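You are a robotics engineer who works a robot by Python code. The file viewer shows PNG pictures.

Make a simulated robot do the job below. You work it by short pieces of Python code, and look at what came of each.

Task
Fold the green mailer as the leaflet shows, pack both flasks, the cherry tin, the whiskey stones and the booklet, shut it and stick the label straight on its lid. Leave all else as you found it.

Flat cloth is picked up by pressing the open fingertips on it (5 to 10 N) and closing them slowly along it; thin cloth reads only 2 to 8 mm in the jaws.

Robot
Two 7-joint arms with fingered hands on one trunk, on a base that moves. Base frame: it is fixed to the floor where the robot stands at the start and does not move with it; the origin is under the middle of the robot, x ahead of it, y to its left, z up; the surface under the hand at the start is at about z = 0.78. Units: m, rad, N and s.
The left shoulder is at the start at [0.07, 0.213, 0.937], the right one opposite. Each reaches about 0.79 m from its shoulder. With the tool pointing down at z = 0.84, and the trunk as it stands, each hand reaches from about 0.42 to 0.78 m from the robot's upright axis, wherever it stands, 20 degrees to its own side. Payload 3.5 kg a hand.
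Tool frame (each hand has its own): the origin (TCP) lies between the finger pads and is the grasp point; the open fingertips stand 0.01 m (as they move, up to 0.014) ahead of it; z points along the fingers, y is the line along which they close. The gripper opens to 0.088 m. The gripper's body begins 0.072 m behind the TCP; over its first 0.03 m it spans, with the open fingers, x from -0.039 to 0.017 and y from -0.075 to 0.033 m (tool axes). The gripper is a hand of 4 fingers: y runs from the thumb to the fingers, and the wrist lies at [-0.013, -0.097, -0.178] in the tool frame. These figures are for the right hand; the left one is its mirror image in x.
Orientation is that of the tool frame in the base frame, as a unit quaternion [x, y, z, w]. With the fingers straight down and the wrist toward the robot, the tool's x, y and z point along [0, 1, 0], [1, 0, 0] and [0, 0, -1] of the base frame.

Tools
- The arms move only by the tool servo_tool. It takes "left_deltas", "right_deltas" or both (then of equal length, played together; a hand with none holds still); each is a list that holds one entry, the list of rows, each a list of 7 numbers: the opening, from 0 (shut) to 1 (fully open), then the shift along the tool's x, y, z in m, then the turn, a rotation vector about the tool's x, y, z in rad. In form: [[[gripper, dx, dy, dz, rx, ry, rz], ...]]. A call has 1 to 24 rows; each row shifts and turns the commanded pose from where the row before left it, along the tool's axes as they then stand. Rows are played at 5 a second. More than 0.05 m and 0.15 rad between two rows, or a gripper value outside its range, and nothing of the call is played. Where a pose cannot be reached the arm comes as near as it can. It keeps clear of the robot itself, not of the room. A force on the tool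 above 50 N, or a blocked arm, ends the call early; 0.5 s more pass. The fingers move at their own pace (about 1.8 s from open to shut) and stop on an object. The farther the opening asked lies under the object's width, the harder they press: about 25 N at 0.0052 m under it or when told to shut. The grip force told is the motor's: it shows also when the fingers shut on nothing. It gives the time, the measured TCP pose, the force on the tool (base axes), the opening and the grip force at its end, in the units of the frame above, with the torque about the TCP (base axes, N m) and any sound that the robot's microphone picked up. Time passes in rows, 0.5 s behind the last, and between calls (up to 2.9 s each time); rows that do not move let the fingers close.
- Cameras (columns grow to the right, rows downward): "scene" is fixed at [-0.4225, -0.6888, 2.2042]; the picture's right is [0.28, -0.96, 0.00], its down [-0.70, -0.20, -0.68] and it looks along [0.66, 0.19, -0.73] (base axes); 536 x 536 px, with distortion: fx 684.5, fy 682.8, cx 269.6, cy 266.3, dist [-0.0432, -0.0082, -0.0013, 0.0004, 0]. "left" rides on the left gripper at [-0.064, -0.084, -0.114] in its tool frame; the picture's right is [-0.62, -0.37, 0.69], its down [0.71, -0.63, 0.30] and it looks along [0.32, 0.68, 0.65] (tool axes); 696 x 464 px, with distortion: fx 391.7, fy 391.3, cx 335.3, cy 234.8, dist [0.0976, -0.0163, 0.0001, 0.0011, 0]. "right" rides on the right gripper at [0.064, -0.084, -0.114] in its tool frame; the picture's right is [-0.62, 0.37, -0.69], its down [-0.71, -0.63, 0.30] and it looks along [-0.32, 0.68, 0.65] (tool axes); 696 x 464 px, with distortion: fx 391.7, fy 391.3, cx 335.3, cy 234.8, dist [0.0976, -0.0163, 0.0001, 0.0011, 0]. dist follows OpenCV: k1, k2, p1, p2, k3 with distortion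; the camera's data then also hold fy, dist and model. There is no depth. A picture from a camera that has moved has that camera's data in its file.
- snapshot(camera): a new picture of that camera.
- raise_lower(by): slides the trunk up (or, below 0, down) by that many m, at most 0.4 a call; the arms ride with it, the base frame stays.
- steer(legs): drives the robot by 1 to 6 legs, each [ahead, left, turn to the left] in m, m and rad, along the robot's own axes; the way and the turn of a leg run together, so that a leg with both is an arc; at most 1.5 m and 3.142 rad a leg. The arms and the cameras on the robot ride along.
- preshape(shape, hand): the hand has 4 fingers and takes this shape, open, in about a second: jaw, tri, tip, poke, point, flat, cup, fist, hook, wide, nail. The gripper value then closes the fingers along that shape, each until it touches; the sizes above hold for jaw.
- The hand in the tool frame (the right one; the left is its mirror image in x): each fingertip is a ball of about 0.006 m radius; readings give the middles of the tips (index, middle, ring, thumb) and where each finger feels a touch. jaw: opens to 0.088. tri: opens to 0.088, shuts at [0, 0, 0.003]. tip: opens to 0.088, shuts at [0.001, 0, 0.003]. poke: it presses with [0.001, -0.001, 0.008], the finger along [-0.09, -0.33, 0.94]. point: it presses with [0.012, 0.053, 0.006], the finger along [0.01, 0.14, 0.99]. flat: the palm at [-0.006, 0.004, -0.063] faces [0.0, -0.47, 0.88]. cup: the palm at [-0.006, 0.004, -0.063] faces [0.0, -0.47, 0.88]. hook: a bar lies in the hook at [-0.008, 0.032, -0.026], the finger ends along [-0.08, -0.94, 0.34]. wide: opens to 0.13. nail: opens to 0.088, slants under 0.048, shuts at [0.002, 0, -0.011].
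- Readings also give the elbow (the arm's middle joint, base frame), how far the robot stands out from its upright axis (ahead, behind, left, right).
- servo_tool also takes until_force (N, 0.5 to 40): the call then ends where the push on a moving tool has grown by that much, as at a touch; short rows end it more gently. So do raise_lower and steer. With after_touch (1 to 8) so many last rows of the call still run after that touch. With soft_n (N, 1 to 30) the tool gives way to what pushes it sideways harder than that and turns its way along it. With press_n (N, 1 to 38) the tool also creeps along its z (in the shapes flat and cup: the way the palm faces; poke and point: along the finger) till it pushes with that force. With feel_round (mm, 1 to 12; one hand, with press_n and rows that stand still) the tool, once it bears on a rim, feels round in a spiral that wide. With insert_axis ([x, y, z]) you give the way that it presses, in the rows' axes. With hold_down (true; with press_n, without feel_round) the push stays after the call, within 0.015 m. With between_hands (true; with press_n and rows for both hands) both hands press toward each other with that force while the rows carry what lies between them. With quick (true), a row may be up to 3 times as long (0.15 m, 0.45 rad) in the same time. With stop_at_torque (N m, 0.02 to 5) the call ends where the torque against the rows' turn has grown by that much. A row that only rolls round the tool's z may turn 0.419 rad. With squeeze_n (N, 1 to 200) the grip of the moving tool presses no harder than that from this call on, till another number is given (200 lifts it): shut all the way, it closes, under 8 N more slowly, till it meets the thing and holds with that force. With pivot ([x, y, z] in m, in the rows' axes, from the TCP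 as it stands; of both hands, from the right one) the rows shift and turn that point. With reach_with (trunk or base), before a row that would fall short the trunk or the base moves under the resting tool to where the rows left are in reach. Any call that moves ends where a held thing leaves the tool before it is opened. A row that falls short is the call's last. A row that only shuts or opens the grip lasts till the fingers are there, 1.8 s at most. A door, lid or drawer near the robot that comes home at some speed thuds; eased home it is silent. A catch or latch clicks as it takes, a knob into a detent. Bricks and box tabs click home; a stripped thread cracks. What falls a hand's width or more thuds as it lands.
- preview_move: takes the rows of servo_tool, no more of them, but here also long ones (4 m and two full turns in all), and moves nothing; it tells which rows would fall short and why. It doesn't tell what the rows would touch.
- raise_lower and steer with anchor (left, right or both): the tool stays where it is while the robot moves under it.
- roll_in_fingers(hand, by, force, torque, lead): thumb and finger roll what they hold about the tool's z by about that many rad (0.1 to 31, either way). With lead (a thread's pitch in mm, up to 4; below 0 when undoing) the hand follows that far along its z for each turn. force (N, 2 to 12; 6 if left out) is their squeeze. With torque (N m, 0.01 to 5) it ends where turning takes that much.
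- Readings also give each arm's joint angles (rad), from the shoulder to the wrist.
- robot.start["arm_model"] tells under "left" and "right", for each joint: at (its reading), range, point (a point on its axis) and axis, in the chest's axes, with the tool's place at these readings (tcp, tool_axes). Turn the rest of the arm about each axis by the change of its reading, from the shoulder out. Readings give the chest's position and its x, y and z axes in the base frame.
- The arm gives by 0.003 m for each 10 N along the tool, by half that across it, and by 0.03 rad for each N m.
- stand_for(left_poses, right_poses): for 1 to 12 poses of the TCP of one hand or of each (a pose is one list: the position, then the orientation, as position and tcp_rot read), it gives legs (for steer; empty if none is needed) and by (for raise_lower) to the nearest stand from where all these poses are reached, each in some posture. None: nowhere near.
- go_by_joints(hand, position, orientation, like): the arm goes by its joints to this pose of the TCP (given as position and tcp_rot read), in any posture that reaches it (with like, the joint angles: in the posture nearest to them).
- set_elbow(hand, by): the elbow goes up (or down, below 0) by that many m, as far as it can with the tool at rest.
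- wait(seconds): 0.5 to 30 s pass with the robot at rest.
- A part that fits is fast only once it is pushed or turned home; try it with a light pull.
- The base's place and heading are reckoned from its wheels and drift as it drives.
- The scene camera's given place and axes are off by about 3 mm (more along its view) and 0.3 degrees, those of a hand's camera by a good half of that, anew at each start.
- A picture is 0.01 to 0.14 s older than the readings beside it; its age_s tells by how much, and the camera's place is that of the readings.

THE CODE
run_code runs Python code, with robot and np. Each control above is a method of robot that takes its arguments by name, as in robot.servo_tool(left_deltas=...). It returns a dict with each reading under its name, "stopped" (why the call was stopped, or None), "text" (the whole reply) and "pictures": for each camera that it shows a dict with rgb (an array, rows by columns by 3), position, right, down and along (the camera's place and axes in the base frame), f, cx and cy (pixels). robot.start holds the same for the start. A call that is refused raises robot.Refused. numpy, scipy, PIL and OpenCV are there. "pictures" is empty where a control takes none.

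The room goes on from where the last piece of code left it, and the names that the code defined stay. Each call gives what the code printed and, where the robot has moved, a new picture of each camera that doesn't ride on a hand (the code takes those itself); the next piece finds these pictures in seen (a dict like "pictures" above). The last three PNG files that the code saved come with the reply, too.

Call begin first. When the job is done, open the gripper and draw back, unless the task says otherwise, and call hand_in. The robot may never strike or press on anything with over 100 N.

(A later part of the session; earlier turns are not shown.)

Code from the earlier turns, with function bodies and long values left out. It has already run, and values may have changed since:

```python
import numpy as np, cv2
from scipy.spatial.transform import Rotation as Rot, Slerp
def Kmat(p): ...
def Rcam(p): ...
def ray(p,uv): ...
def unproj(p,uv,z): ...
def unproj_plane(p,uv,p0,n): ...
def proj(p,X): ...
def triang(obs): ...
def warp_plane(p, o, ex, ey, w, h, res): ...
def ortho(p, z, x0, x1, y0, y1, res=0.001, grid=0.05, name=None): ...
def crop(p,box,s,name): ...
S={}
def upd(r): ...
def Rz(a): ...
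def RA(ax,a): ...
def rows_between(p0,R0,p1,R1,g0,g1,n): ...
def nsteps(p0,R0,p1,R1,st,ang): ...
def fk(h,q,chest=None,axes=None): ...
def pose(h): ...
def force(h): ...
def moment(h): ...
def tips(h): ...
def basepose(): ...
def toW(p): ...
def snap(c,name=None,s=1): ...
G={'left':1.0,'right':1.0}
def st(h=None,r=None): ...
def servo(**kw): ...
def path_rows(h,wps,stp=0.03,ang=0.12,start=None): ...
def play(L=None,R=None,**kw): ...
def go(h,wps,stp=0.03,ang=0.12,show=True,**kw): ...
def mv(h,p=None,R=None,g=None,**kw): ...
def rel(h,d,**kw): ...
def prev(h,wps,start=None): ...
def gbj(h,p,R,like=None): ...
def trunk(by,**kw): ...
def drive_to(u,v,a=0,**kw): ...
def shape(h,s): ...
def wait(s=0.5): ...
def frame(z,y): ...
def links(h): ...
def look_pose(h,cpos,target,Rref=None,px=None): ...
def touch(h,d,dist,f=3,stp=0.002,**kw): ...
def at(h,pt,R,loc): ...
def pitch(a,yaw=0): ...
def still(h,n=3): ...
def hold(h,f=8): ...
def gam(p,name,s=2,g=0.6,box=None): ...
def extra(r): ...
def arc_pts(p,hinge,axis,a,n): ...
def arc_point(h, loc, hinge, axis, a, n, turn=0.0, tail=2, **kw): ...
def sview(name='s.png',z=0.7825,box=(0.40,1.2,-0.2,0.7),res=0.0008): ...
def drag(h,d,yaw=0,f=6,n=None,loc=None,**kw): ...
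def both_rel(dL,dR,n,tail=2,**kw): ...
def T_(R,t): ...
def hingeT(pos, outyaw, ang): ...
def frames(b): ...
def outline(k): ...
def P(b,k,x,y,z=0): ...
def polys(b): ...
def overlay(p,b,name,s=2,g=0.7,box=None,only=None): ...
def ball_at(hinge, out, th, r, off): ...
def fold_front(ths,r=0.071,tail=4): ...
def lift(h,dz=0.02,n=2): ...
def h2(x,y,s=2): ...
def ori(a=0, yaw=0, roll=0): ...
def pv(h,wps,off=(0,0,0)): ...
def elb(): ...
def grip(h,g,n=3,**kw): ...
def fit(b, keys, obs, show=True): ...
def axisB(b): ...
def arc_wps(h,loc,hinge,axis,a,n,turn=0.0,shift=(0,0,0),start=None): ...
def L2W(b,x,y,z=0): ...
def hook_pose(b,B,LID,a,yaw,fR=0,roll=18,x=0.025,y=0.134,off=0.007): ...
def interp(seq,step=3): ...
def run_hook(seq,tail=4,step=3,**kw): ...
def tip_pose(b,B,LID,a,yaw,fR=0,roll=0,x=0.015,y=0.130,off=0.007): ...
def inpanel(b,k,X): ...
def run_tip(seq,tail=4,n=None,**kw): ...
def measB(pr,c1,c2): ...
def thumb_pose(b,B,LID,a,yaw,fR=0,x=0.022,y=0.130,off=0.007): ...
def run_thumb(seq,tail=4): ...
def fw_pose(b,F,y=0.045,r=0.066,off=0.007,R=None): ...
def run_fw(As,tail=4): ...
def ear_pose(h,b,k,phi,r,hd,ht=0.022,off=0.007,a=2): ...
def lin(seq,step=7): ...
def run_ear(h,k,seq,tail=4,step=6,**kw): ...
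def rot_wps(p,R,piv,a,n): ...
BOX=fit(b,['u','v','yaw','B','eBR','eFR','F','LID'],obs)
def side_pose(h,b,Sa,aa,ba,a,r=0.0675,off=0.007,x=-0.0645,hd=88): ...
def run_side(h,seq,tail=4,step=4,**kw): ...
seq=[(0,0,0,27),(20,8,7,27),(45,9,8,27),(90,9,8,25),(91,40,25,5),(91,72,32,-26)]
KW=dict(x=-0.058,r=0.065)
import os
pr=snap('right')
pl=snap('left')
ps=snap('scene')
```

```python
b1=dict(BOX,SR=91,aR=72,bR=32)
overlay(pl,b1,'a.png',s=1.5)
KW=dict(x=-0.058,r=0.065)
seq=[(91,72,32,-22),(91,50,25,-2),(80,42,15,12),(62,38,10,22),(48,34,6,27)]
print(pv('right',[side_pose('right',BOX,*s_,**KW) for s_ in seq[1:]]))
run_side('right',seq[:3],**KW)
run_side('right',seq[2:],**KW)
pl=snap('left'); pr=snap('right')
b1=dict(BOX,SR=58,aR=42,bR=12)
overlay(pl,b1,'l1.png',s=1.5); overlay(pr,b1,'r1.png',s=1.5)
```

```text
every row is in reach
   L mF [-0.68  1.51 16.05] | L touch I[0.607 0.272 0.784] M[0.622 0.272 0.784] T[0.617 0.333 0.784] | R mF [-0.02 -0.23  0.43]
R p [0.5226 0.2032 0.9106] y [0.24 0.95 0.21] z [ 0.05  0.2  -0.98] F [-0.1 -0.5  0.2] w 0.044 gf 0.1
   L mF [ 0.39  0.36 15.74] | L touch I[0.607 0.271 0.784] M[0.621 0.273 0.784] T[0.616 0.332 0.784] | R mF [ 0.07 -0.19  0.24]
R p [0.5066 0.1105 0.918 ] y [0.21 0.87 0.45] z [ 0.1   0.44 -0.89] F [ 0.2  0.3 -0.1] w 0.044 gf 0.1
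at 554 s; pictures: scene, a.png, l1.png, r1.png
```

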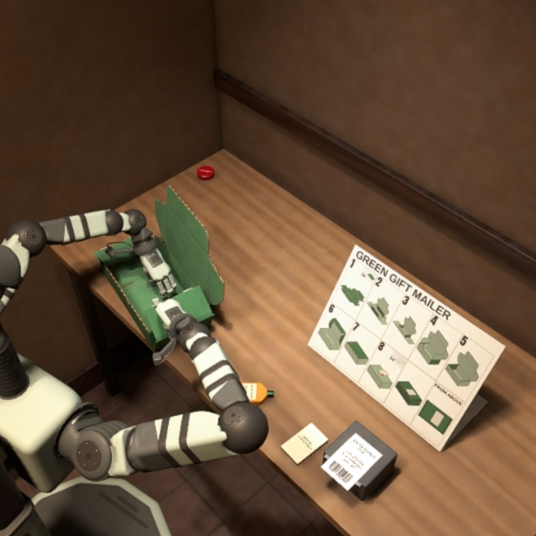

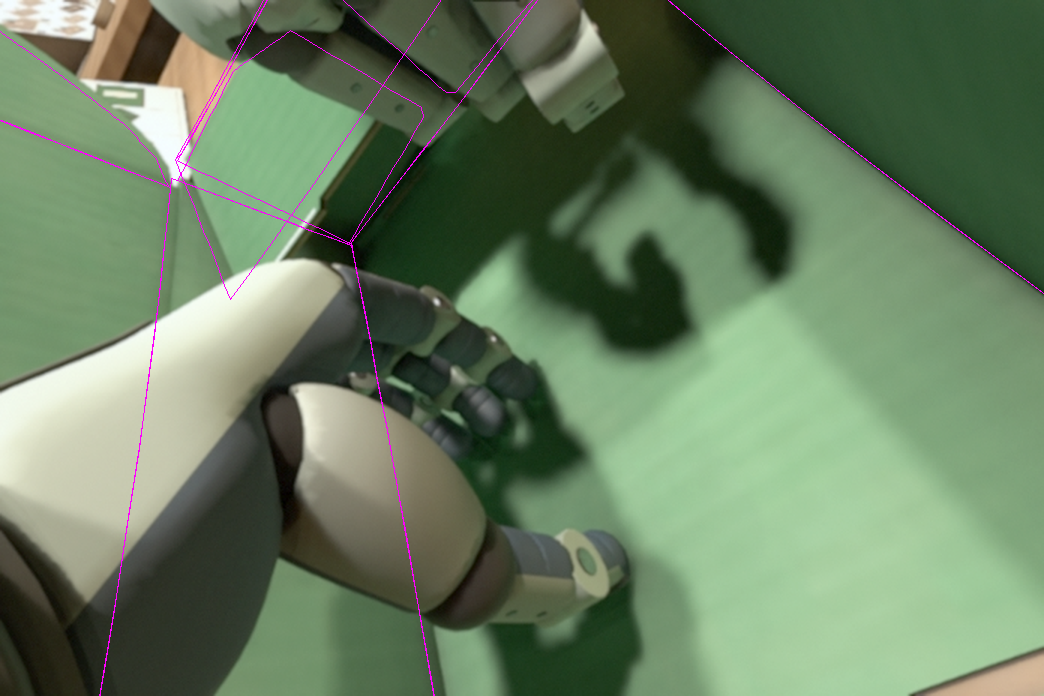

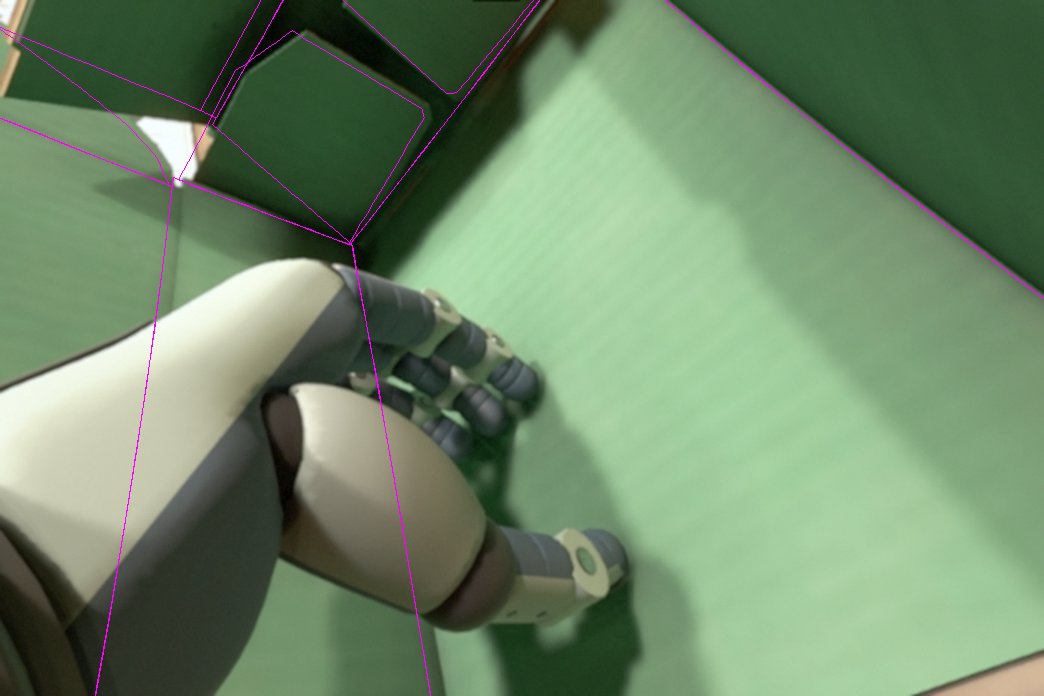

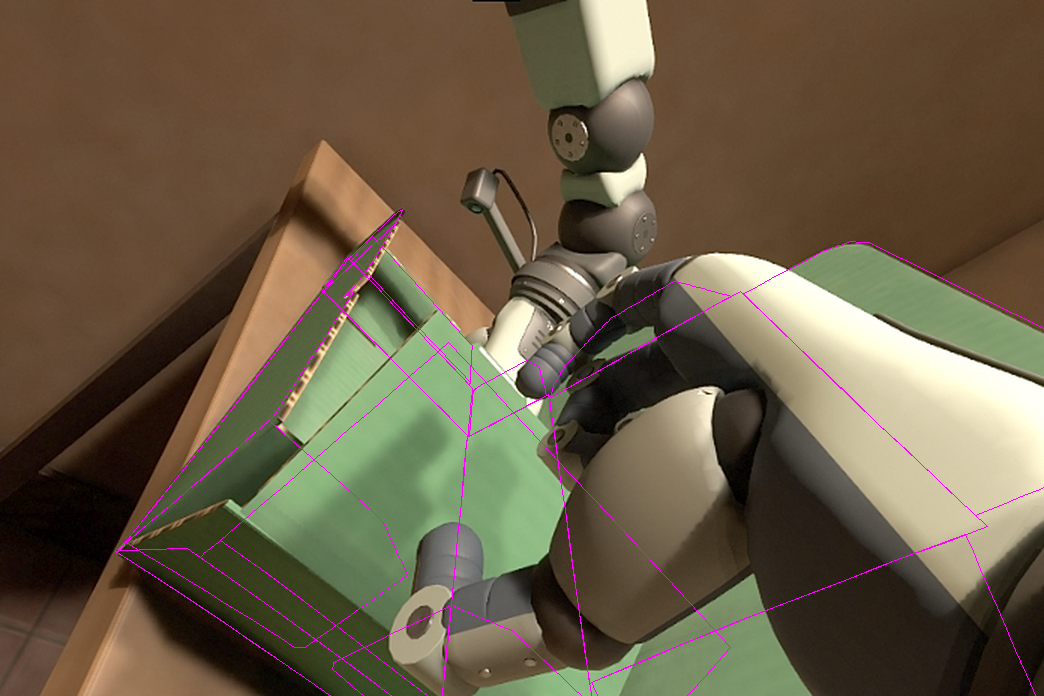

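```python
H=lambda x,y:h2(x,y,1.5)
b1=fit(dict(BOX,SR=65,aR=45,bR=15),['SR','aR','bR'],[(pr,'SR',(0.0795,-0.083),H(228,500)),(pr,'bR',(0.0765,-0.0765),H(438,310)),(pr,'bR',(0,-0.079),H(245,514)),(pl,'bR',((0,0.079),(0.0765,0.0765)),H(10,97)),(pl,'bR',((0,0.079),(0.0765,0.0765)),H(190,121))])
BOX.update(b1); overlay(pr,BOX,'r1.png',s=1.5)
print(inpanel(BOX,'base',P(BOX,'bR',0.0765,0)),inpanel(BOX,'base',P(BOX,'SR',0.0795,0)))
print(S['left_fingertips'],S['right_fingertips'])
print([inpanel(BOX,'base',t) for t in tips('left')])
```

```text
{'SR': 68.5766, 'aR': -13.5526, 'bR': 79.1135} res [-0.4 -0.7 -4.   4.8  1.8 -4.3 -6.  -4.8]
[ 0.     -0.1063  0.1346] [ 0.     -0.1555  0.074 ]
[[-0.0055, 0.0276, 0.003], [0.0091, 0.0278, 0.0033], [0.0237, 0.0282, 0.0004], [-0.0008, -0.0283, 0.003]] [[0.0008, 0.0284, -0.0101], [-0.0068, -0.0029, -0.0388], [-0.0206, -0.0054, -0.0459], [0.0006, -0.0286, -0.0115]]
[array([0.014 , 0.0217, 0.0086]), array([0.0285, 0.0236, 0.0084]), array([0.043 , 0.0254, 0.0114]), array([0.0105, 0.0777, 0.0085])]
at 554 s; pictures: r1.png
```

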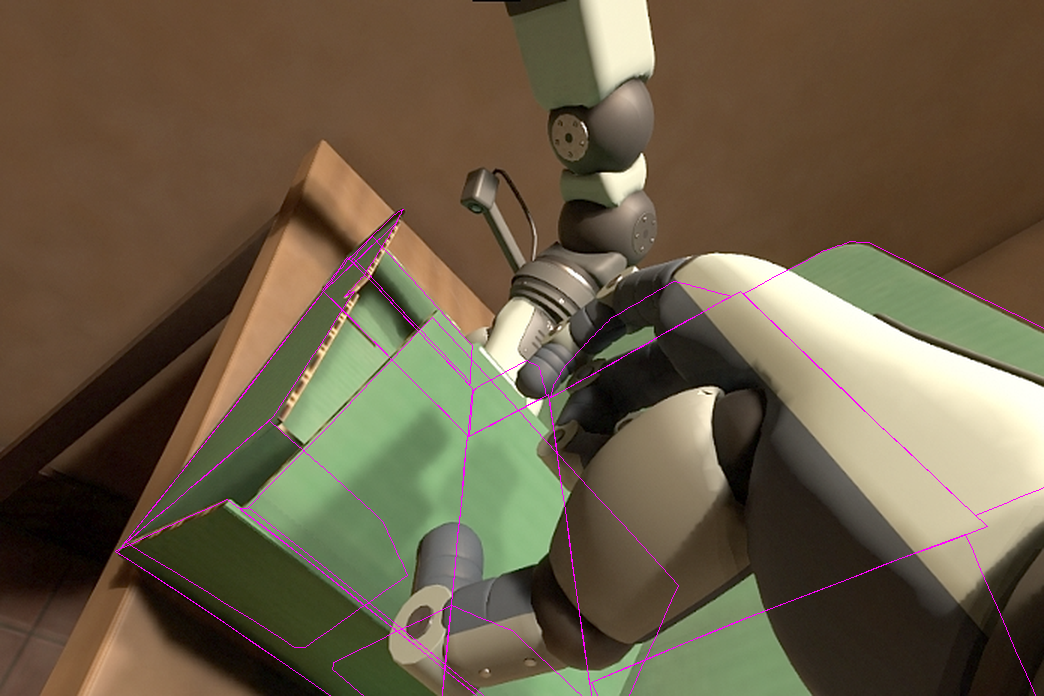

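```python
BOX.update(SR=68,aR=35,bR=30)
def pinch_pose(h,b,Fp,Tp=None,pit=None,sep=None,x=-0.01,hd=90):
    # Fp, Tp: (|y|, z) of finger and thumb ball centres in the box frame
    s=-1 if h=='right' else 1
    Fp=np.array(Fp,float)
    if Tp is not None:
        Tp=np.array(Tp,float); d=Fp-Tp; sep=np.linalg.norm(d); pit=np.degrees(np.arctan2(d[1],-d[0]))
    else: Tp=Fp-sep*np.array([-np.cos(np.radians(pit)),np.sin(np.radians(pit))])
    c=(Fp+Tp)/2; R=ori(pit,-s*hd+b['yaw']); g=float(np.clip((sep-0.013)/0.086,0,1))
    return at(h,L2W(b,x,s*c[0],c[1]),R,[0,0,0.003]),R,g
def fing(Sa,tot,r,off=0.007):
    b=dict(BOX,SL=Sa,aL=min(90,tot*0.55),bL=tot-min(90,tot*0.55)); q=inpanel(b,'base',P(b,'bL',r,0,-off)); return (q[1],q[2])
h='right'
w0=pinch_pose(h,BOX,fing(68,65,0.055,0.035),pit=38,sep=0.099)
w1=pinch_pose(h,BOX,fing(68,65,0.055,0.014),pit=38,sep=0.099)
p,R=pose(h)
print(w0[0],w1[0]); print(pv(h,[(p+[0,-0.03,0.03],R),w0[:2],w1[:2]]))
seqP=[pinch_pose(h,BOX,fing(80,65,0.055),pit=38,sep=0.099),pinch_pose(h,BOX,fing(90,68,0.055),pit=38,sep=0.099),
      pinch_pose(h,BOX,fing(90,90,0.053),(0.136,0.050)),pinch_pose(h,BOX,fing(90,105,0.052),(0.134,0.048)),pinch_pose(h,BOX,fing(90,120,0.05),(0.1335,0.046)),pinch_pose(h,BOX,fing(90,135,0.048),(0.1335,0.044)),
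      pinch_pose(h,BOX,fing(90,150,0.046),(0.1335,0.042)),pinch_pose(h,BOX,fing(90,165,0.043),(0.1335,0.040)),pinch_pose(h,BOX,fing(90,180,0.040),(0.1335,0.0395))]
for w in seqP: print(inpanel(BOX,'base',w[0]),np.round(w[1].as_matrix()[:,2],2),round(w[2],2))
print(pv(h,[w1[:2]]+[w[:2] for w in seqP]))
```

```text
[0.5451 0.077  0.8985] [0.5482 0.092  0.8842]
every row is in reach
[-0.01   -0.1371  0.0938] [ 0.13  0.6  -0.79] 1.0
[-0.01   -0.1147  0.084 ] [ 0.13  0.6  -0.79] 1.0
[-0.01   -0.1036  0.0731] [ 0.11  0.51 -0.86] 0.77
[-0.01   -0.1025  0.065 ] [ 0.08  0.39 -0.92] 0.68
[-0.01   -0.1042  0.0576] [ 0.06  0.27 -0.96] 0.58
[-0.01   -0.1077  0.0512] [ 0.03  0.15 -0.99] 0.47
[-0.01   -0.1121  0.046 ] [ 0.01  0.05 -1.  ] 0.35
[-0.01   -0.1175  0.0429] [-0.   -0.01 -1.  ] 0.22
[-0.01   -0.123   0.0425] [-0. -0. -1.] 0.09
every row is in reach
at 554 s; pictures: scene
```

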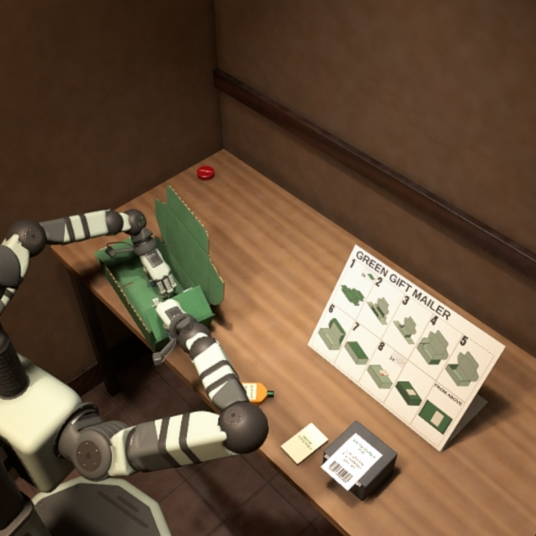

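```python
h='right'; p,R=pose(h)
mv(h,p+[0,-0.035,0.03]); shape(h,'jaw')
go(h,[w0]); go(h,[w1],stp=0.01); mv(h,w1[0],w1[1])
def run_pinch(h,ws,n=3,tail=3,**kw):
    wps=[]; p,R=pose(h); g=G[h]
    for w in ws:
        sl=Slerp([0,1],Rot.concatenate([R,w[1]]))
        for i in range(n):
            t=(i+1)/n; wps.append((p+(w[0]-p)*t,sl(t),float(g+(w[2]-g)*t),1))
        p,R,g=w
    r=play(**{h[0].upper():path_rows(h,wps)+still(h,tail)},**kw); st(h); return r
run_pinch(h,seqP[:3],n=4,squeeze_n=15)
pl=snap('left'); pr=snap('right')
b1=dict(BOX,SR=90,aR=50,bR=40)
overlay(pl,b1,'l1.png',s=1.5); overlay(pr,b1,'r1.png',s=1.5)
```

```text
L touch I[0.609 0.27  0.783] M[0.623 0.273 0.783] T[0.618 0.332 0.783]
R p [0.5056 0.0738 0.9455] y [0.21 0.87 0.45] z [ 0.11  0.44 -0.89] F [-0.3 -0.3  0.3] w 0.044 gf 0.0
   L touch I[0.61  0.271 0.782] M[0.624 0.273 0.783] T[0.618 0.332 0.782]
   L touch I[0.609 0.271 0.782] M[0.624 0.272 0.783] T[0.617 0.332 0.783]
R p [0.546  0.078  0.8978] y [0.16 0.77 0.62] z [ 0.12  0.6  -0.79] F [ 0.2 -0.1 -1. ] w 0.0882 gf 0.1
   L touch I[0.609 0.27  0.783] M[0.624 0.271 0.783] T[0.619 0.332 0.782]
R p [0.5481 0.0915 0.8873] y [0.16 0.77 0.62] z [ 0.13  0.61 -0.78] F [0.5 0.2 0.1] w 0.0882 gf 0.0
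   L touch I[0.609 0.27  0.782] M[0.624 0.273 0.782] T[0.618 0.333 0.783]
R p [0.5477 0.0916 0.8821] y [0.17 0.77 0.61] z [ 0.13  0.6  -0.79] F [0.  0.  0.9] w 0.0882 gf 0.1
   L mF [-0.21 -0.49 15.55] | L touch I[0.609 0.27  0.782] M[0.623 0.273 0.782] T[0.618 0.332 0.782] | R mF [-0.35 -2.49 -0.2 ] | R touch I[0.562 0.189 0.867] T[0.555 0.132 0.834]
R p [0.5599 0.1556 0.8555] y [0.17 0.84 0.52] z [ 0.1   0.51 -0.86] F [ 0.2 -0.8 -0.5] w 0.0651 gf 4.7
at 562 s; pictures: scene, l1.png, r1.png
```

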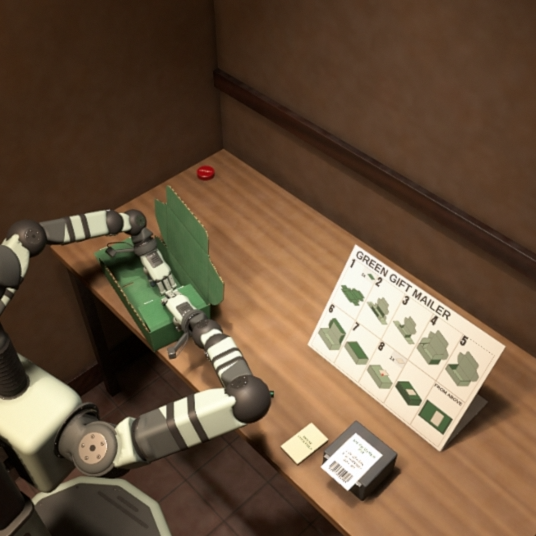

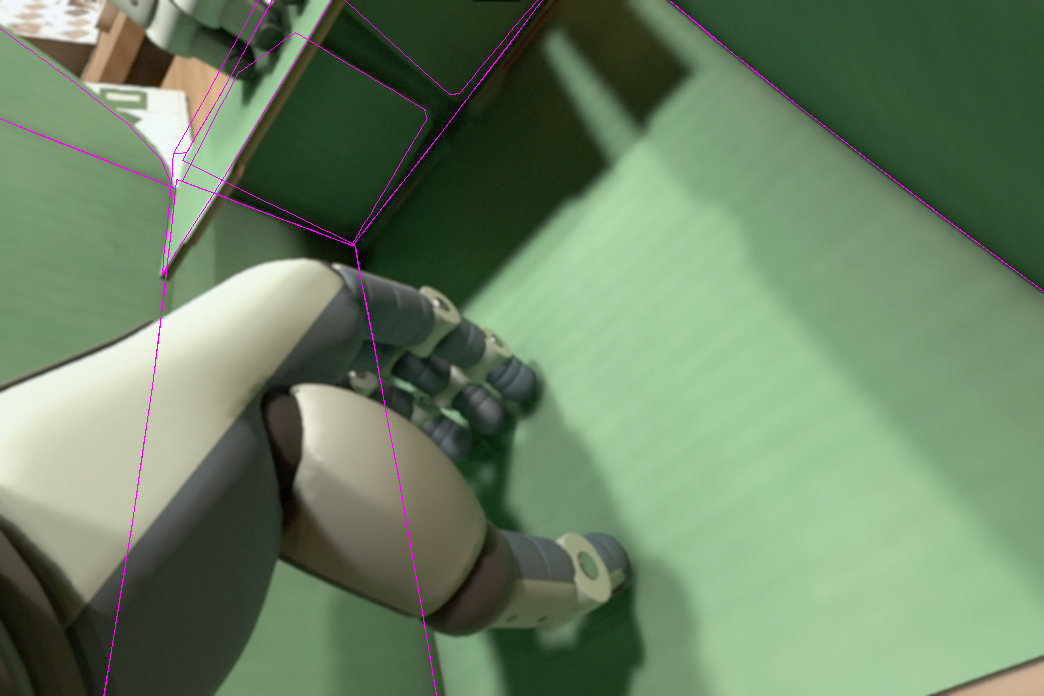

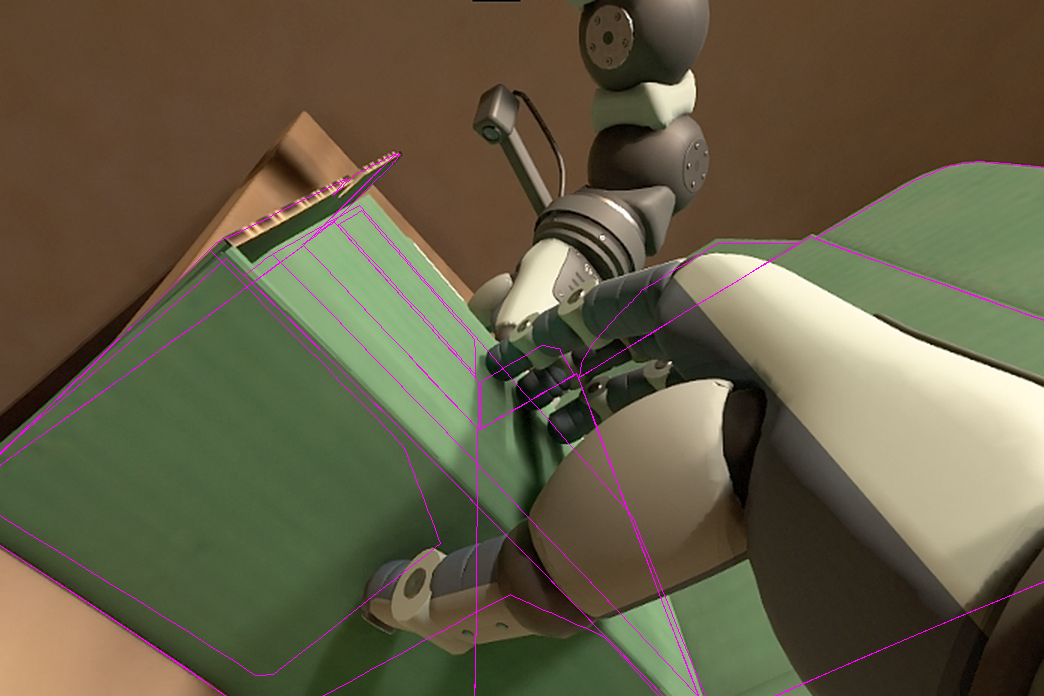

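```python
run_pinch(h,seqP[3:7],n=3)
pl=snap('left'); pr=snap('right')
b1=dict(BOX,SR=90,aR=85,bR=65)
overlay(pl,b1,'l1.png',s=1.5); overlay(pr,b1,'r1.png',s=1.5)
print([inpanel(BOX,'base',t) for t in tips('right')])
```

```text
L mF [-0.83 -1.47 15.75] | L touch I[0.608 0.269 0.783] M[0.623 0.27  0.782] T[0.617 0.331 0.781] | R mF [-0.22  0.75  1.01] | R touch I[0.558 0.163 0.824] M[0.571 0.16  0.824] T[0.558 0.132 0.825]
R p [0.5595 0.1457 0.8279] y [0.21 0.98 0.05] z [ 0.01  0.05 -1.  ] F [-0.  -0.9 -1.3] w 0.0299 gf 6.7
[array([-0.0148, -0.0935,  0.0445]), array([-0.0003, -0.0937,  0.0445]), array([ 0.0134, -0.092 ,  0.0471]), array([-0.01  , -0.1322,  0.0434])]
at 566 s; pictures: scene, l1.png, r1.png
```

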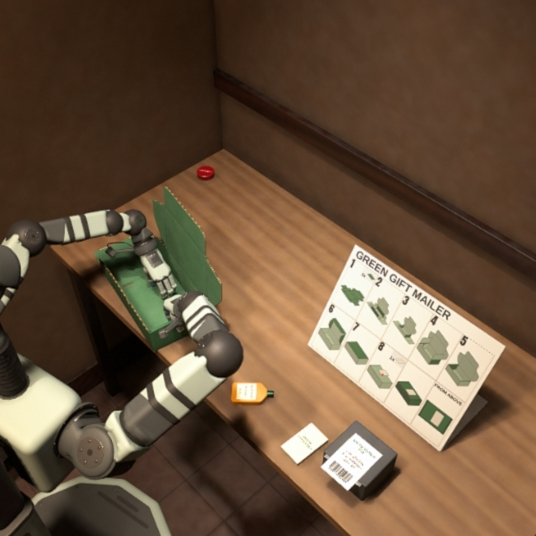

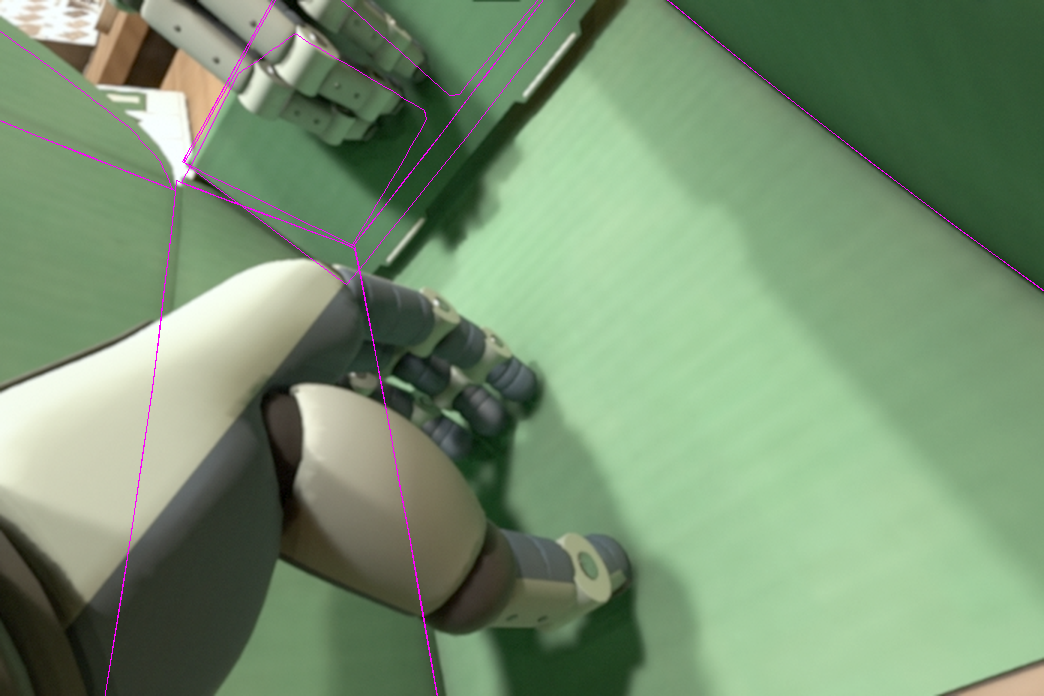

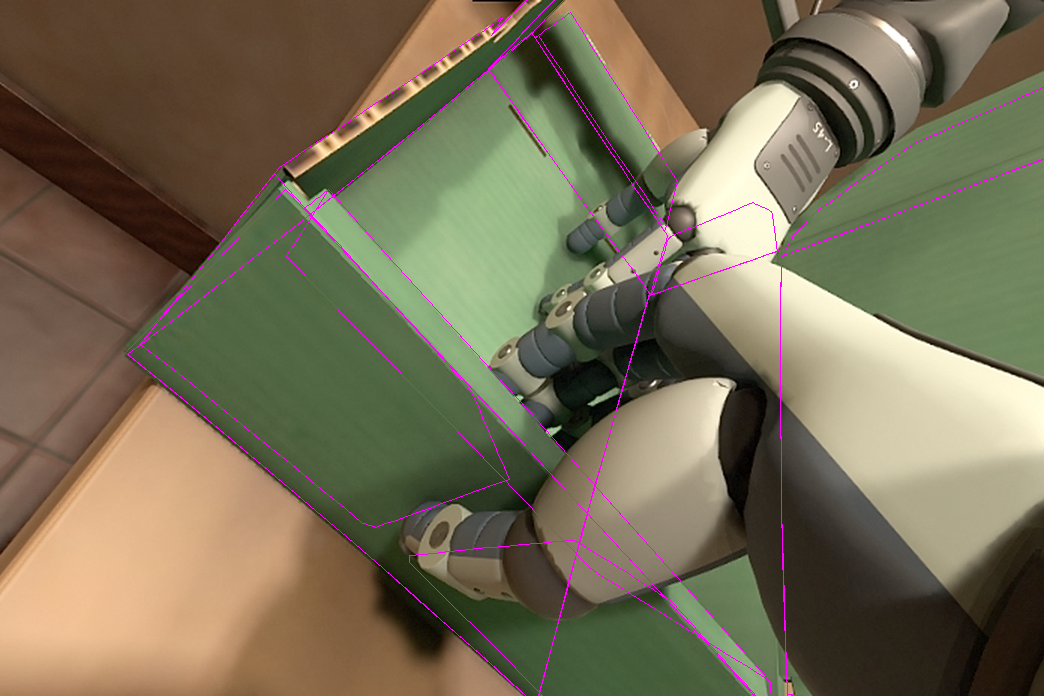

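```python
r=run_pinch(h,seqP[7:],n=4,squeeze_n=20)
print(r['text'][-700:])
pl=snap('left'); pr=snap('right')
gam(pl,'l1.png',s=3,g=0.5,box=(80,0,450,220)); gam(pr,'r1.png',s=1.5)
print([inpanel(BOX,'base',t) for t in tips('right')])
```

```text
L mF [-0.86 -2.   15.59] | L touch I[0.607 0.271 0.783] M[0.622 0.273 0.783] T[0.617 0.332 0.783] | R mF [0.52 4.65 4.47] | R touch I[0.557 0.155 0.822] M[0.571 0.152 0.822] R[0.584 0.149 0.825] T[0.557 0.132 0.825]
R p [0.5587 0.1409 0.8261] y [0.2  0.98 0.  ] z [ 0.  0. -1.] F [-0.   4.8  5.2] w 0.019 gf 20.3
.3
right_shape: jaw
right_fingertips: [[0.0053, 0.0162, 0.0022], [-0.0079, 0.0159, 0.0028], [-0.0229, 0.0147, -0.0004], [-0.0003, -0.0127, 0.0008]]
right_touch: [[0.0047, 0.013, 0.004], [-0.0095, 0.013, 0.0039], [-0.0234, 0.0125, 0.0015], [0.0003, -0.0094, 0.0006]]
right_joint angles: [2.239, 0.48, 0.82, 1.883, 0.344, -0.258, -1.194]
right_elbow: [0.2856, -0.3795, 1.1487]
right joints allow a turn about the tool's z of: [2.269, -2.443]
trunk travel left (down, up): [-0.56, 0.28]
robot x, y, heading: [0.11, 0.028, -0.318]
stands out: [0.653, 0.265, 0.351, 0.403]
chest position: [0.1084, 0.0248, 0.9968]
chest axes: [[0.9482, -0.3175, -0.0012], [0.3175, 0.9482, -0.0002], [0.0012, -0.0002, 1.0]]
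[array([-0.0152, -0.102 ,  0.0419]), array([-0.002 , -0.1022,  0.0414]), array([ 0.013 , -0.1033,  0.0446]), array([-0.0094, -0.1308,  0.0433])]
at 568 s; pictures: scene, l1.png, r1.png
```

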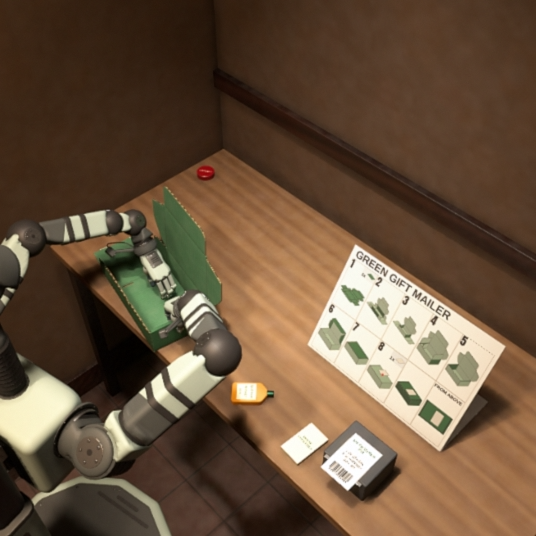

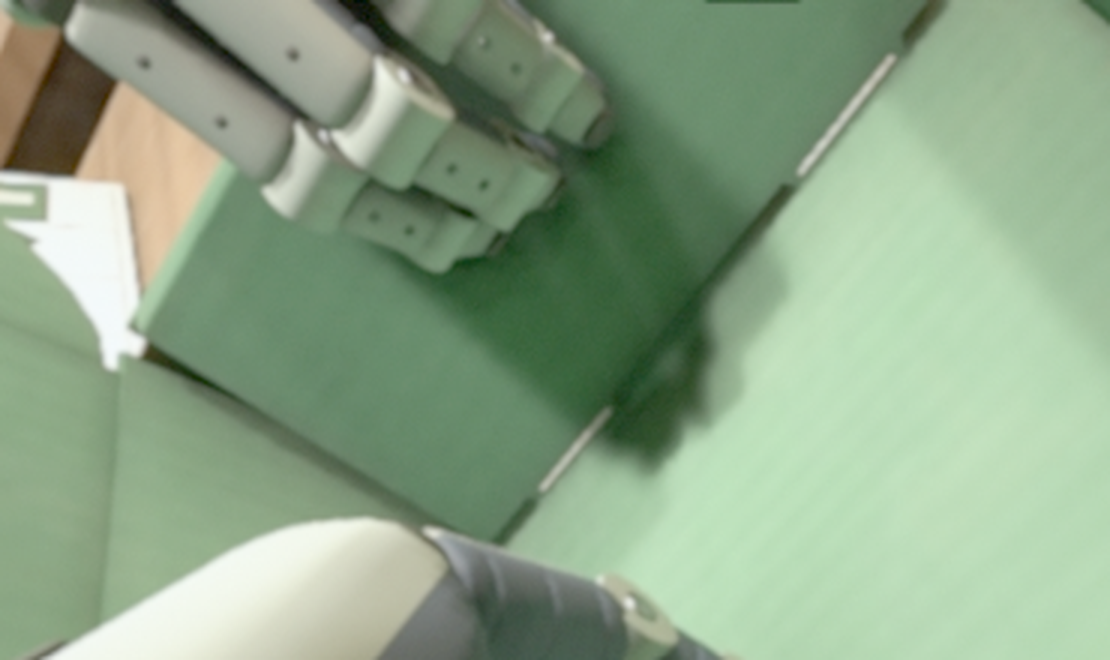

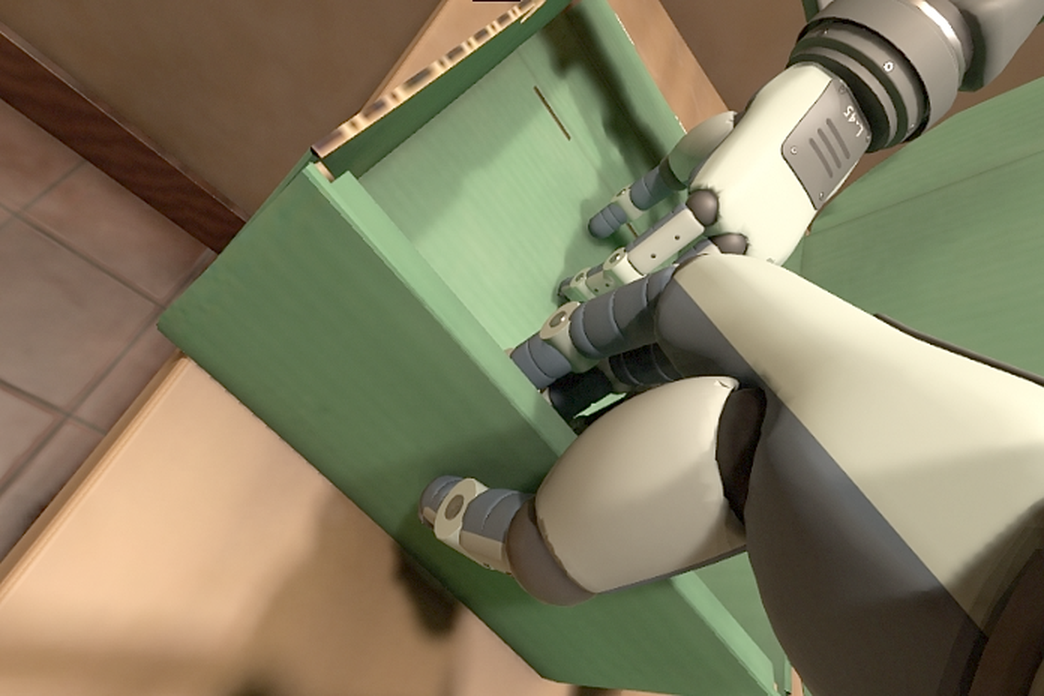

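```python
p,R=pose(h)
r=go(h,[(p+[0,0,0.0015],None,0.09,2)]); 
r=grip(h,0.0,n=5,squeeze_n=28)
pl=snap('left'); gam(pl,'l1.png',s=3,g=0.5,box=(80,0,450,220))
print([inpanel(BOX,'base',t) for t in tips('right')])
```

```text
L touch I[0.607 0.271 0.782] M[0.623 0.272 0.783] T[0.617 0.333 0.783] | R touch I[0.556 0.155 0.822] M[0.571 0.152 0.821] R[0.584 0.148 0.825] T[0.558 0.132 0.826]
R p [0.5587 0.1405 0.8265] y [0.2  0.98 0.  ] z [ 0.  0. -1.] F [0.5 5.8 0.1] w 0.0189 gf 19.7
   L mF [-0.14 -1.43 15.97] | L touch I[0.608 0.27  0.783] M[0.62  0.272 0.783] T[0.616 0.331 0.783] | R mF [-0.08  6.67  1.55] | R touch I[0.559 0.153 0.822] M[0.571 0.152 0.822] R[0.582 0.148 0.825] T[0.557 0.133 0.825]
R p [0.5576 0.1415 0.8263] y [0.2  0.98 0.01] z [ 0.  0. -1.] F [-0.8  6.   2.5] w 0.0176 gf 25.6
[array([-0.0133, -0.1026,  0.0408]), array([-0.0004, -0.1012,  0.0412]), array([ 0.0119, -0.1029,  0.0448]), array([-0.0106, -0.1303,  0.0431])]
at 570 s; pictures: scene, l1.png
```

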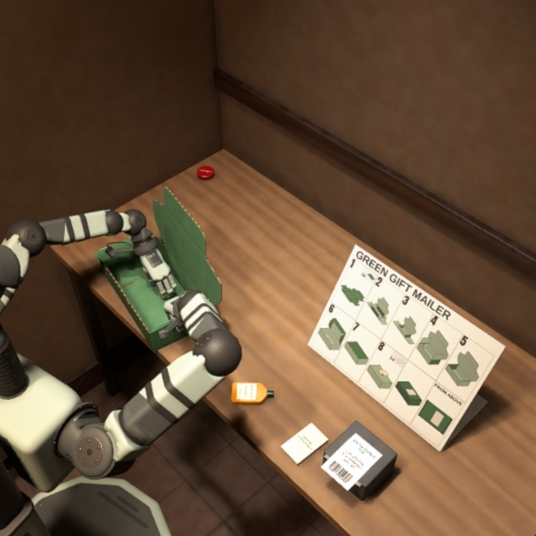

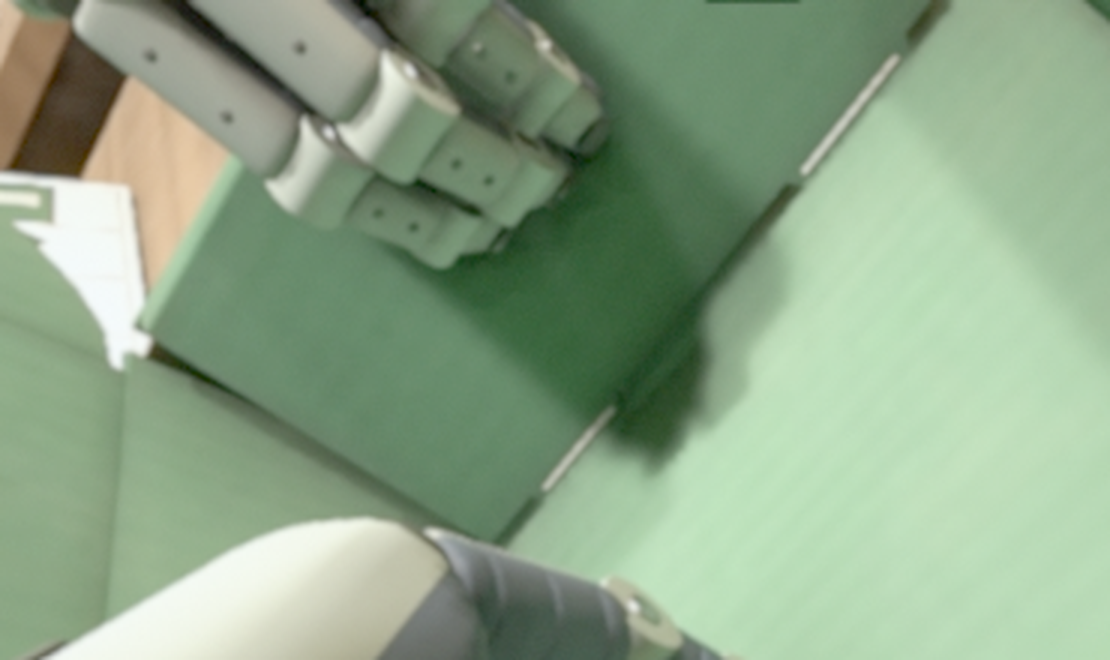

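```python
pr=snap('right')
C3=lambda x,y:((x+0.5)/3-0.5+80,(y+0.5)/3-0.5)
for nm,uv in [('tabB0',(545,488)),('tabB1',(613,408)),('tabF0',(803,173)),('tabF1',(897,57)),('corner',(497,543))]:
    print(nm,inpanel(BOX,'base',unproj(pl,C3(*uv),0.7835)))
b1=dict(BOX,SR=90,aR=90,bR=76)
overlay(pl,b1,'l1.png',s=3,box=(80,0,450,220)); overlay(pr,b1,'r1.png',s=1.5)
gam(pl,'a.png',s=8,g=0.5,box=(230,0,400,190))
print(S['right_touch'],S['right_fingertips'],moment('right'))
```

```text
tabB0 [ 0.0535 -0.0928  0.0015]
tabB1 [ 0.0286 -0.0923  0.0015]
tabF0 [-0.0319 -0.0928  0.0015]
tabF1 [-0.0568 -0.0927  0.0015]
corner [ 0.0723 -0.0935  0.0015]
[[0.0012, 0.0112, 0.0044], [-0.0109, 0.0127, 0.0044], [-0.0231, 0.0111, 0.0012], [-0.0009, -0.009, 0.0015]] [[0.0023, 0.0152, 0.0036], [-0.0106, 0.0165, 0.0032], [-0.0229, 0.0147, -0.0004], [-0.0002, -0.0125, 0.0011]] [ 0.1181 -0.0233  0.19  ]
at 570 s; pictures: l1.png, r1.png, a.png
```

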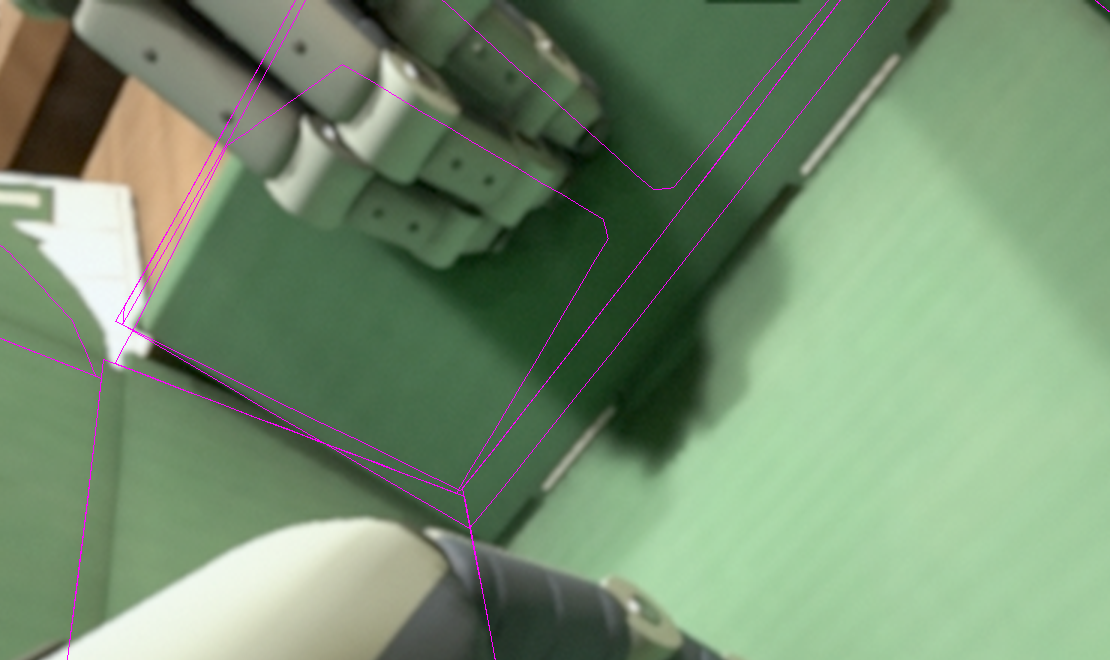

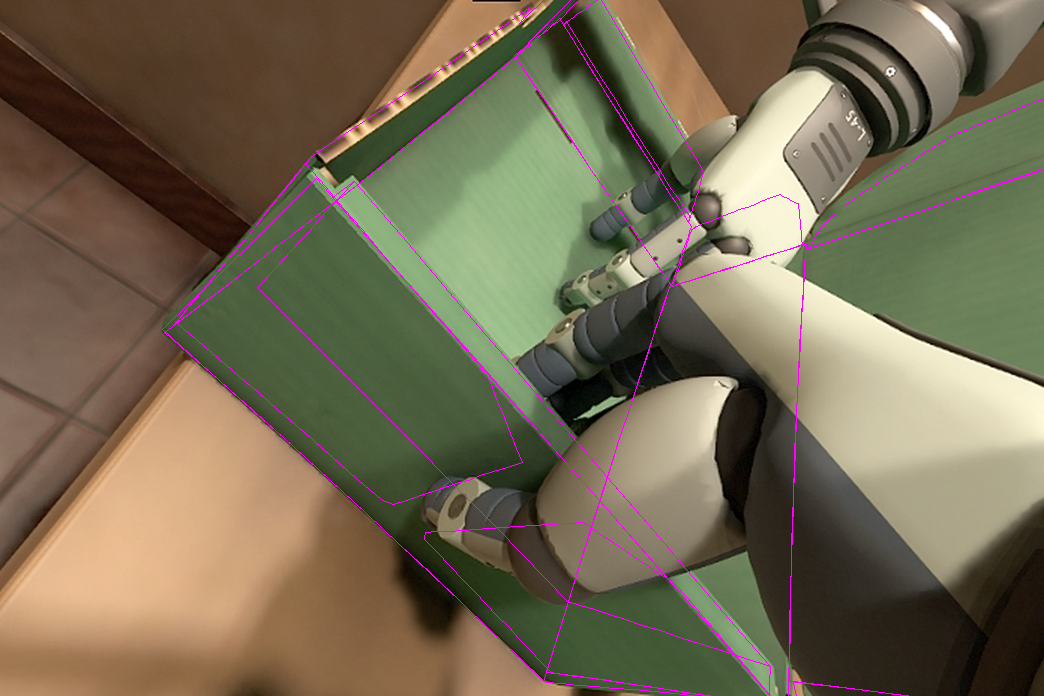

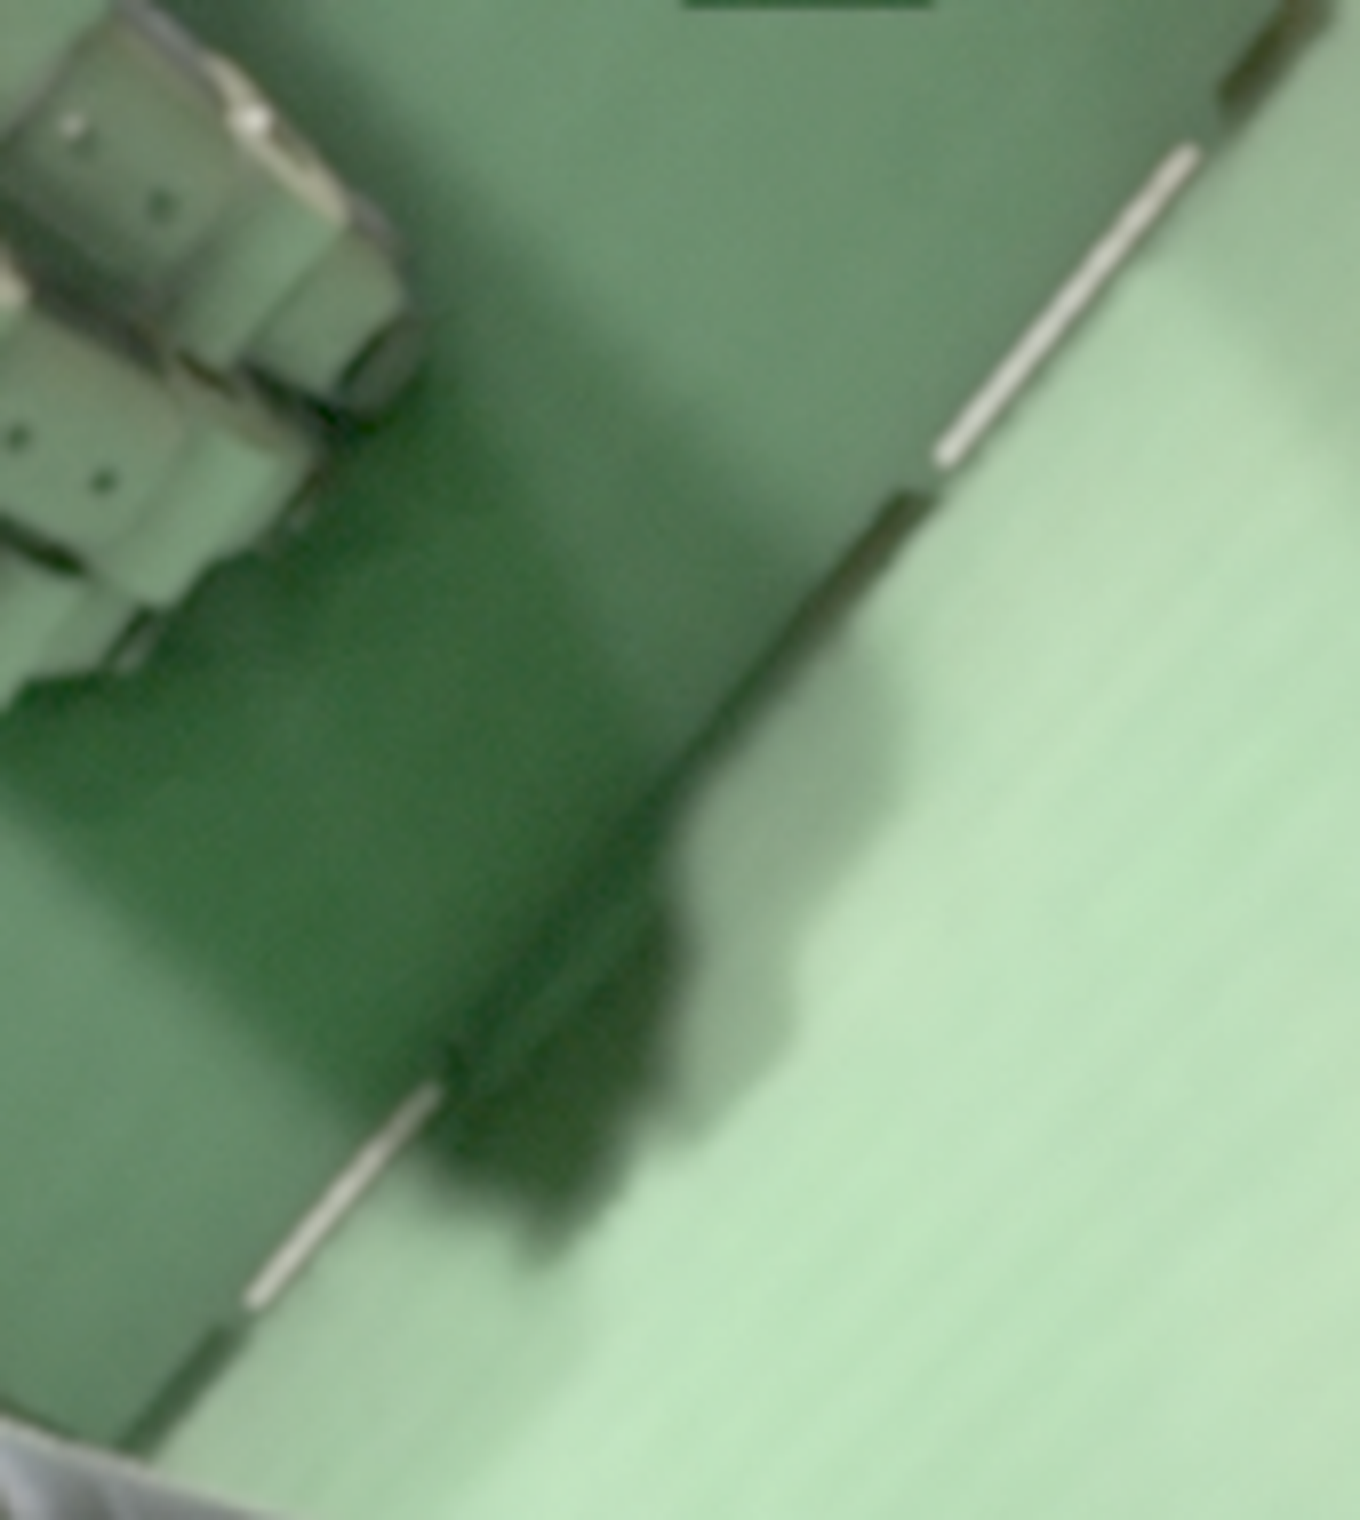

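```python
ax=Rz(BOX['yaw']).apply([1,0,0])   # box x axis; + turn about it lifts the +y side
for i in range(2):
    p,R=pose(h); th=tips(h)[3]
    wps=[(th+RA(ax,2*(k+1)).apply(p-th)+[0,0,0.0003*(k+1)],RA(ax,2*(k+1))*R,0.0,1) for k in range(3)]
    r=play(R=path_rows(h,wps)+still(h,2),squeeze_n=22); st(h); print(moment(h),[inpanel(BOX,'base',t) for t in tips('right')])
    if S['right_grip_width']<0.011: break
pl=snap('left'); gam(pl,'l1.png',s=3,g=0.5,box=(80,0,450,220))
```

```text
L mF [-1.62 -1.41 16.31] | L touch I[0.608 0.27  0.783] M[0.622 0.272 0.782] T[0.616 0.332 0.782] | R mF [2.01 5.45 0.  ] | R touch I[0.558 0.153 0.824] M[0.57  0.15  0.823] R[0.584 0.146 0.827] T[0.557 0.132 0.824]
R p [0.5586 0.1397 0.8261] y [0.2  0.97 0.1 ] z [ 0.02  0.1  -0.99] F [1.7 4.7 0.7] w 0.0153 gf 22.0
[-0.0411  0.0106  0.07  ] [array([-0.0133, -0.1039,  0.0427]), array([-0.0008, -0.103 ,  0.042 ]), array([ 0.0132, -0.1047,  0.046 ]), array([-0.0086, -0.13  ,  0.0411])]
   L mF [-1.16 -1.08 16.28] | L touch I[0.609 0.27  0.783] M[0.625 0.271 0.783] T[0.616 0.332 0.784] | R mF [2.32 4.05 0.37] | R touch I[0.555 0.149 0.826] M[0.57  0.146 0.826] R[0.583 0.143 0.83 ] T[0.557 0.131 0.823]
R p [0.5589 0.1378 0.827 ] y [0.2  0.96 0.2 ] z [ 0.04  0.2  -0.98] F [ 2.6  3.3 -0.4] w 0.0139 gf 21.6
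[-0.0558  0.0948 -0.02  ] [array([-0.0146, -0.1076,  0.045 ]), array([-0.0004, -0.1077,  0.0447]), array([ 0.0138, -0.1078,  0.0495]), array([-0.0084, -0.1318,  0.0426])]
at 574 s; pictures: scene, l1.png
```

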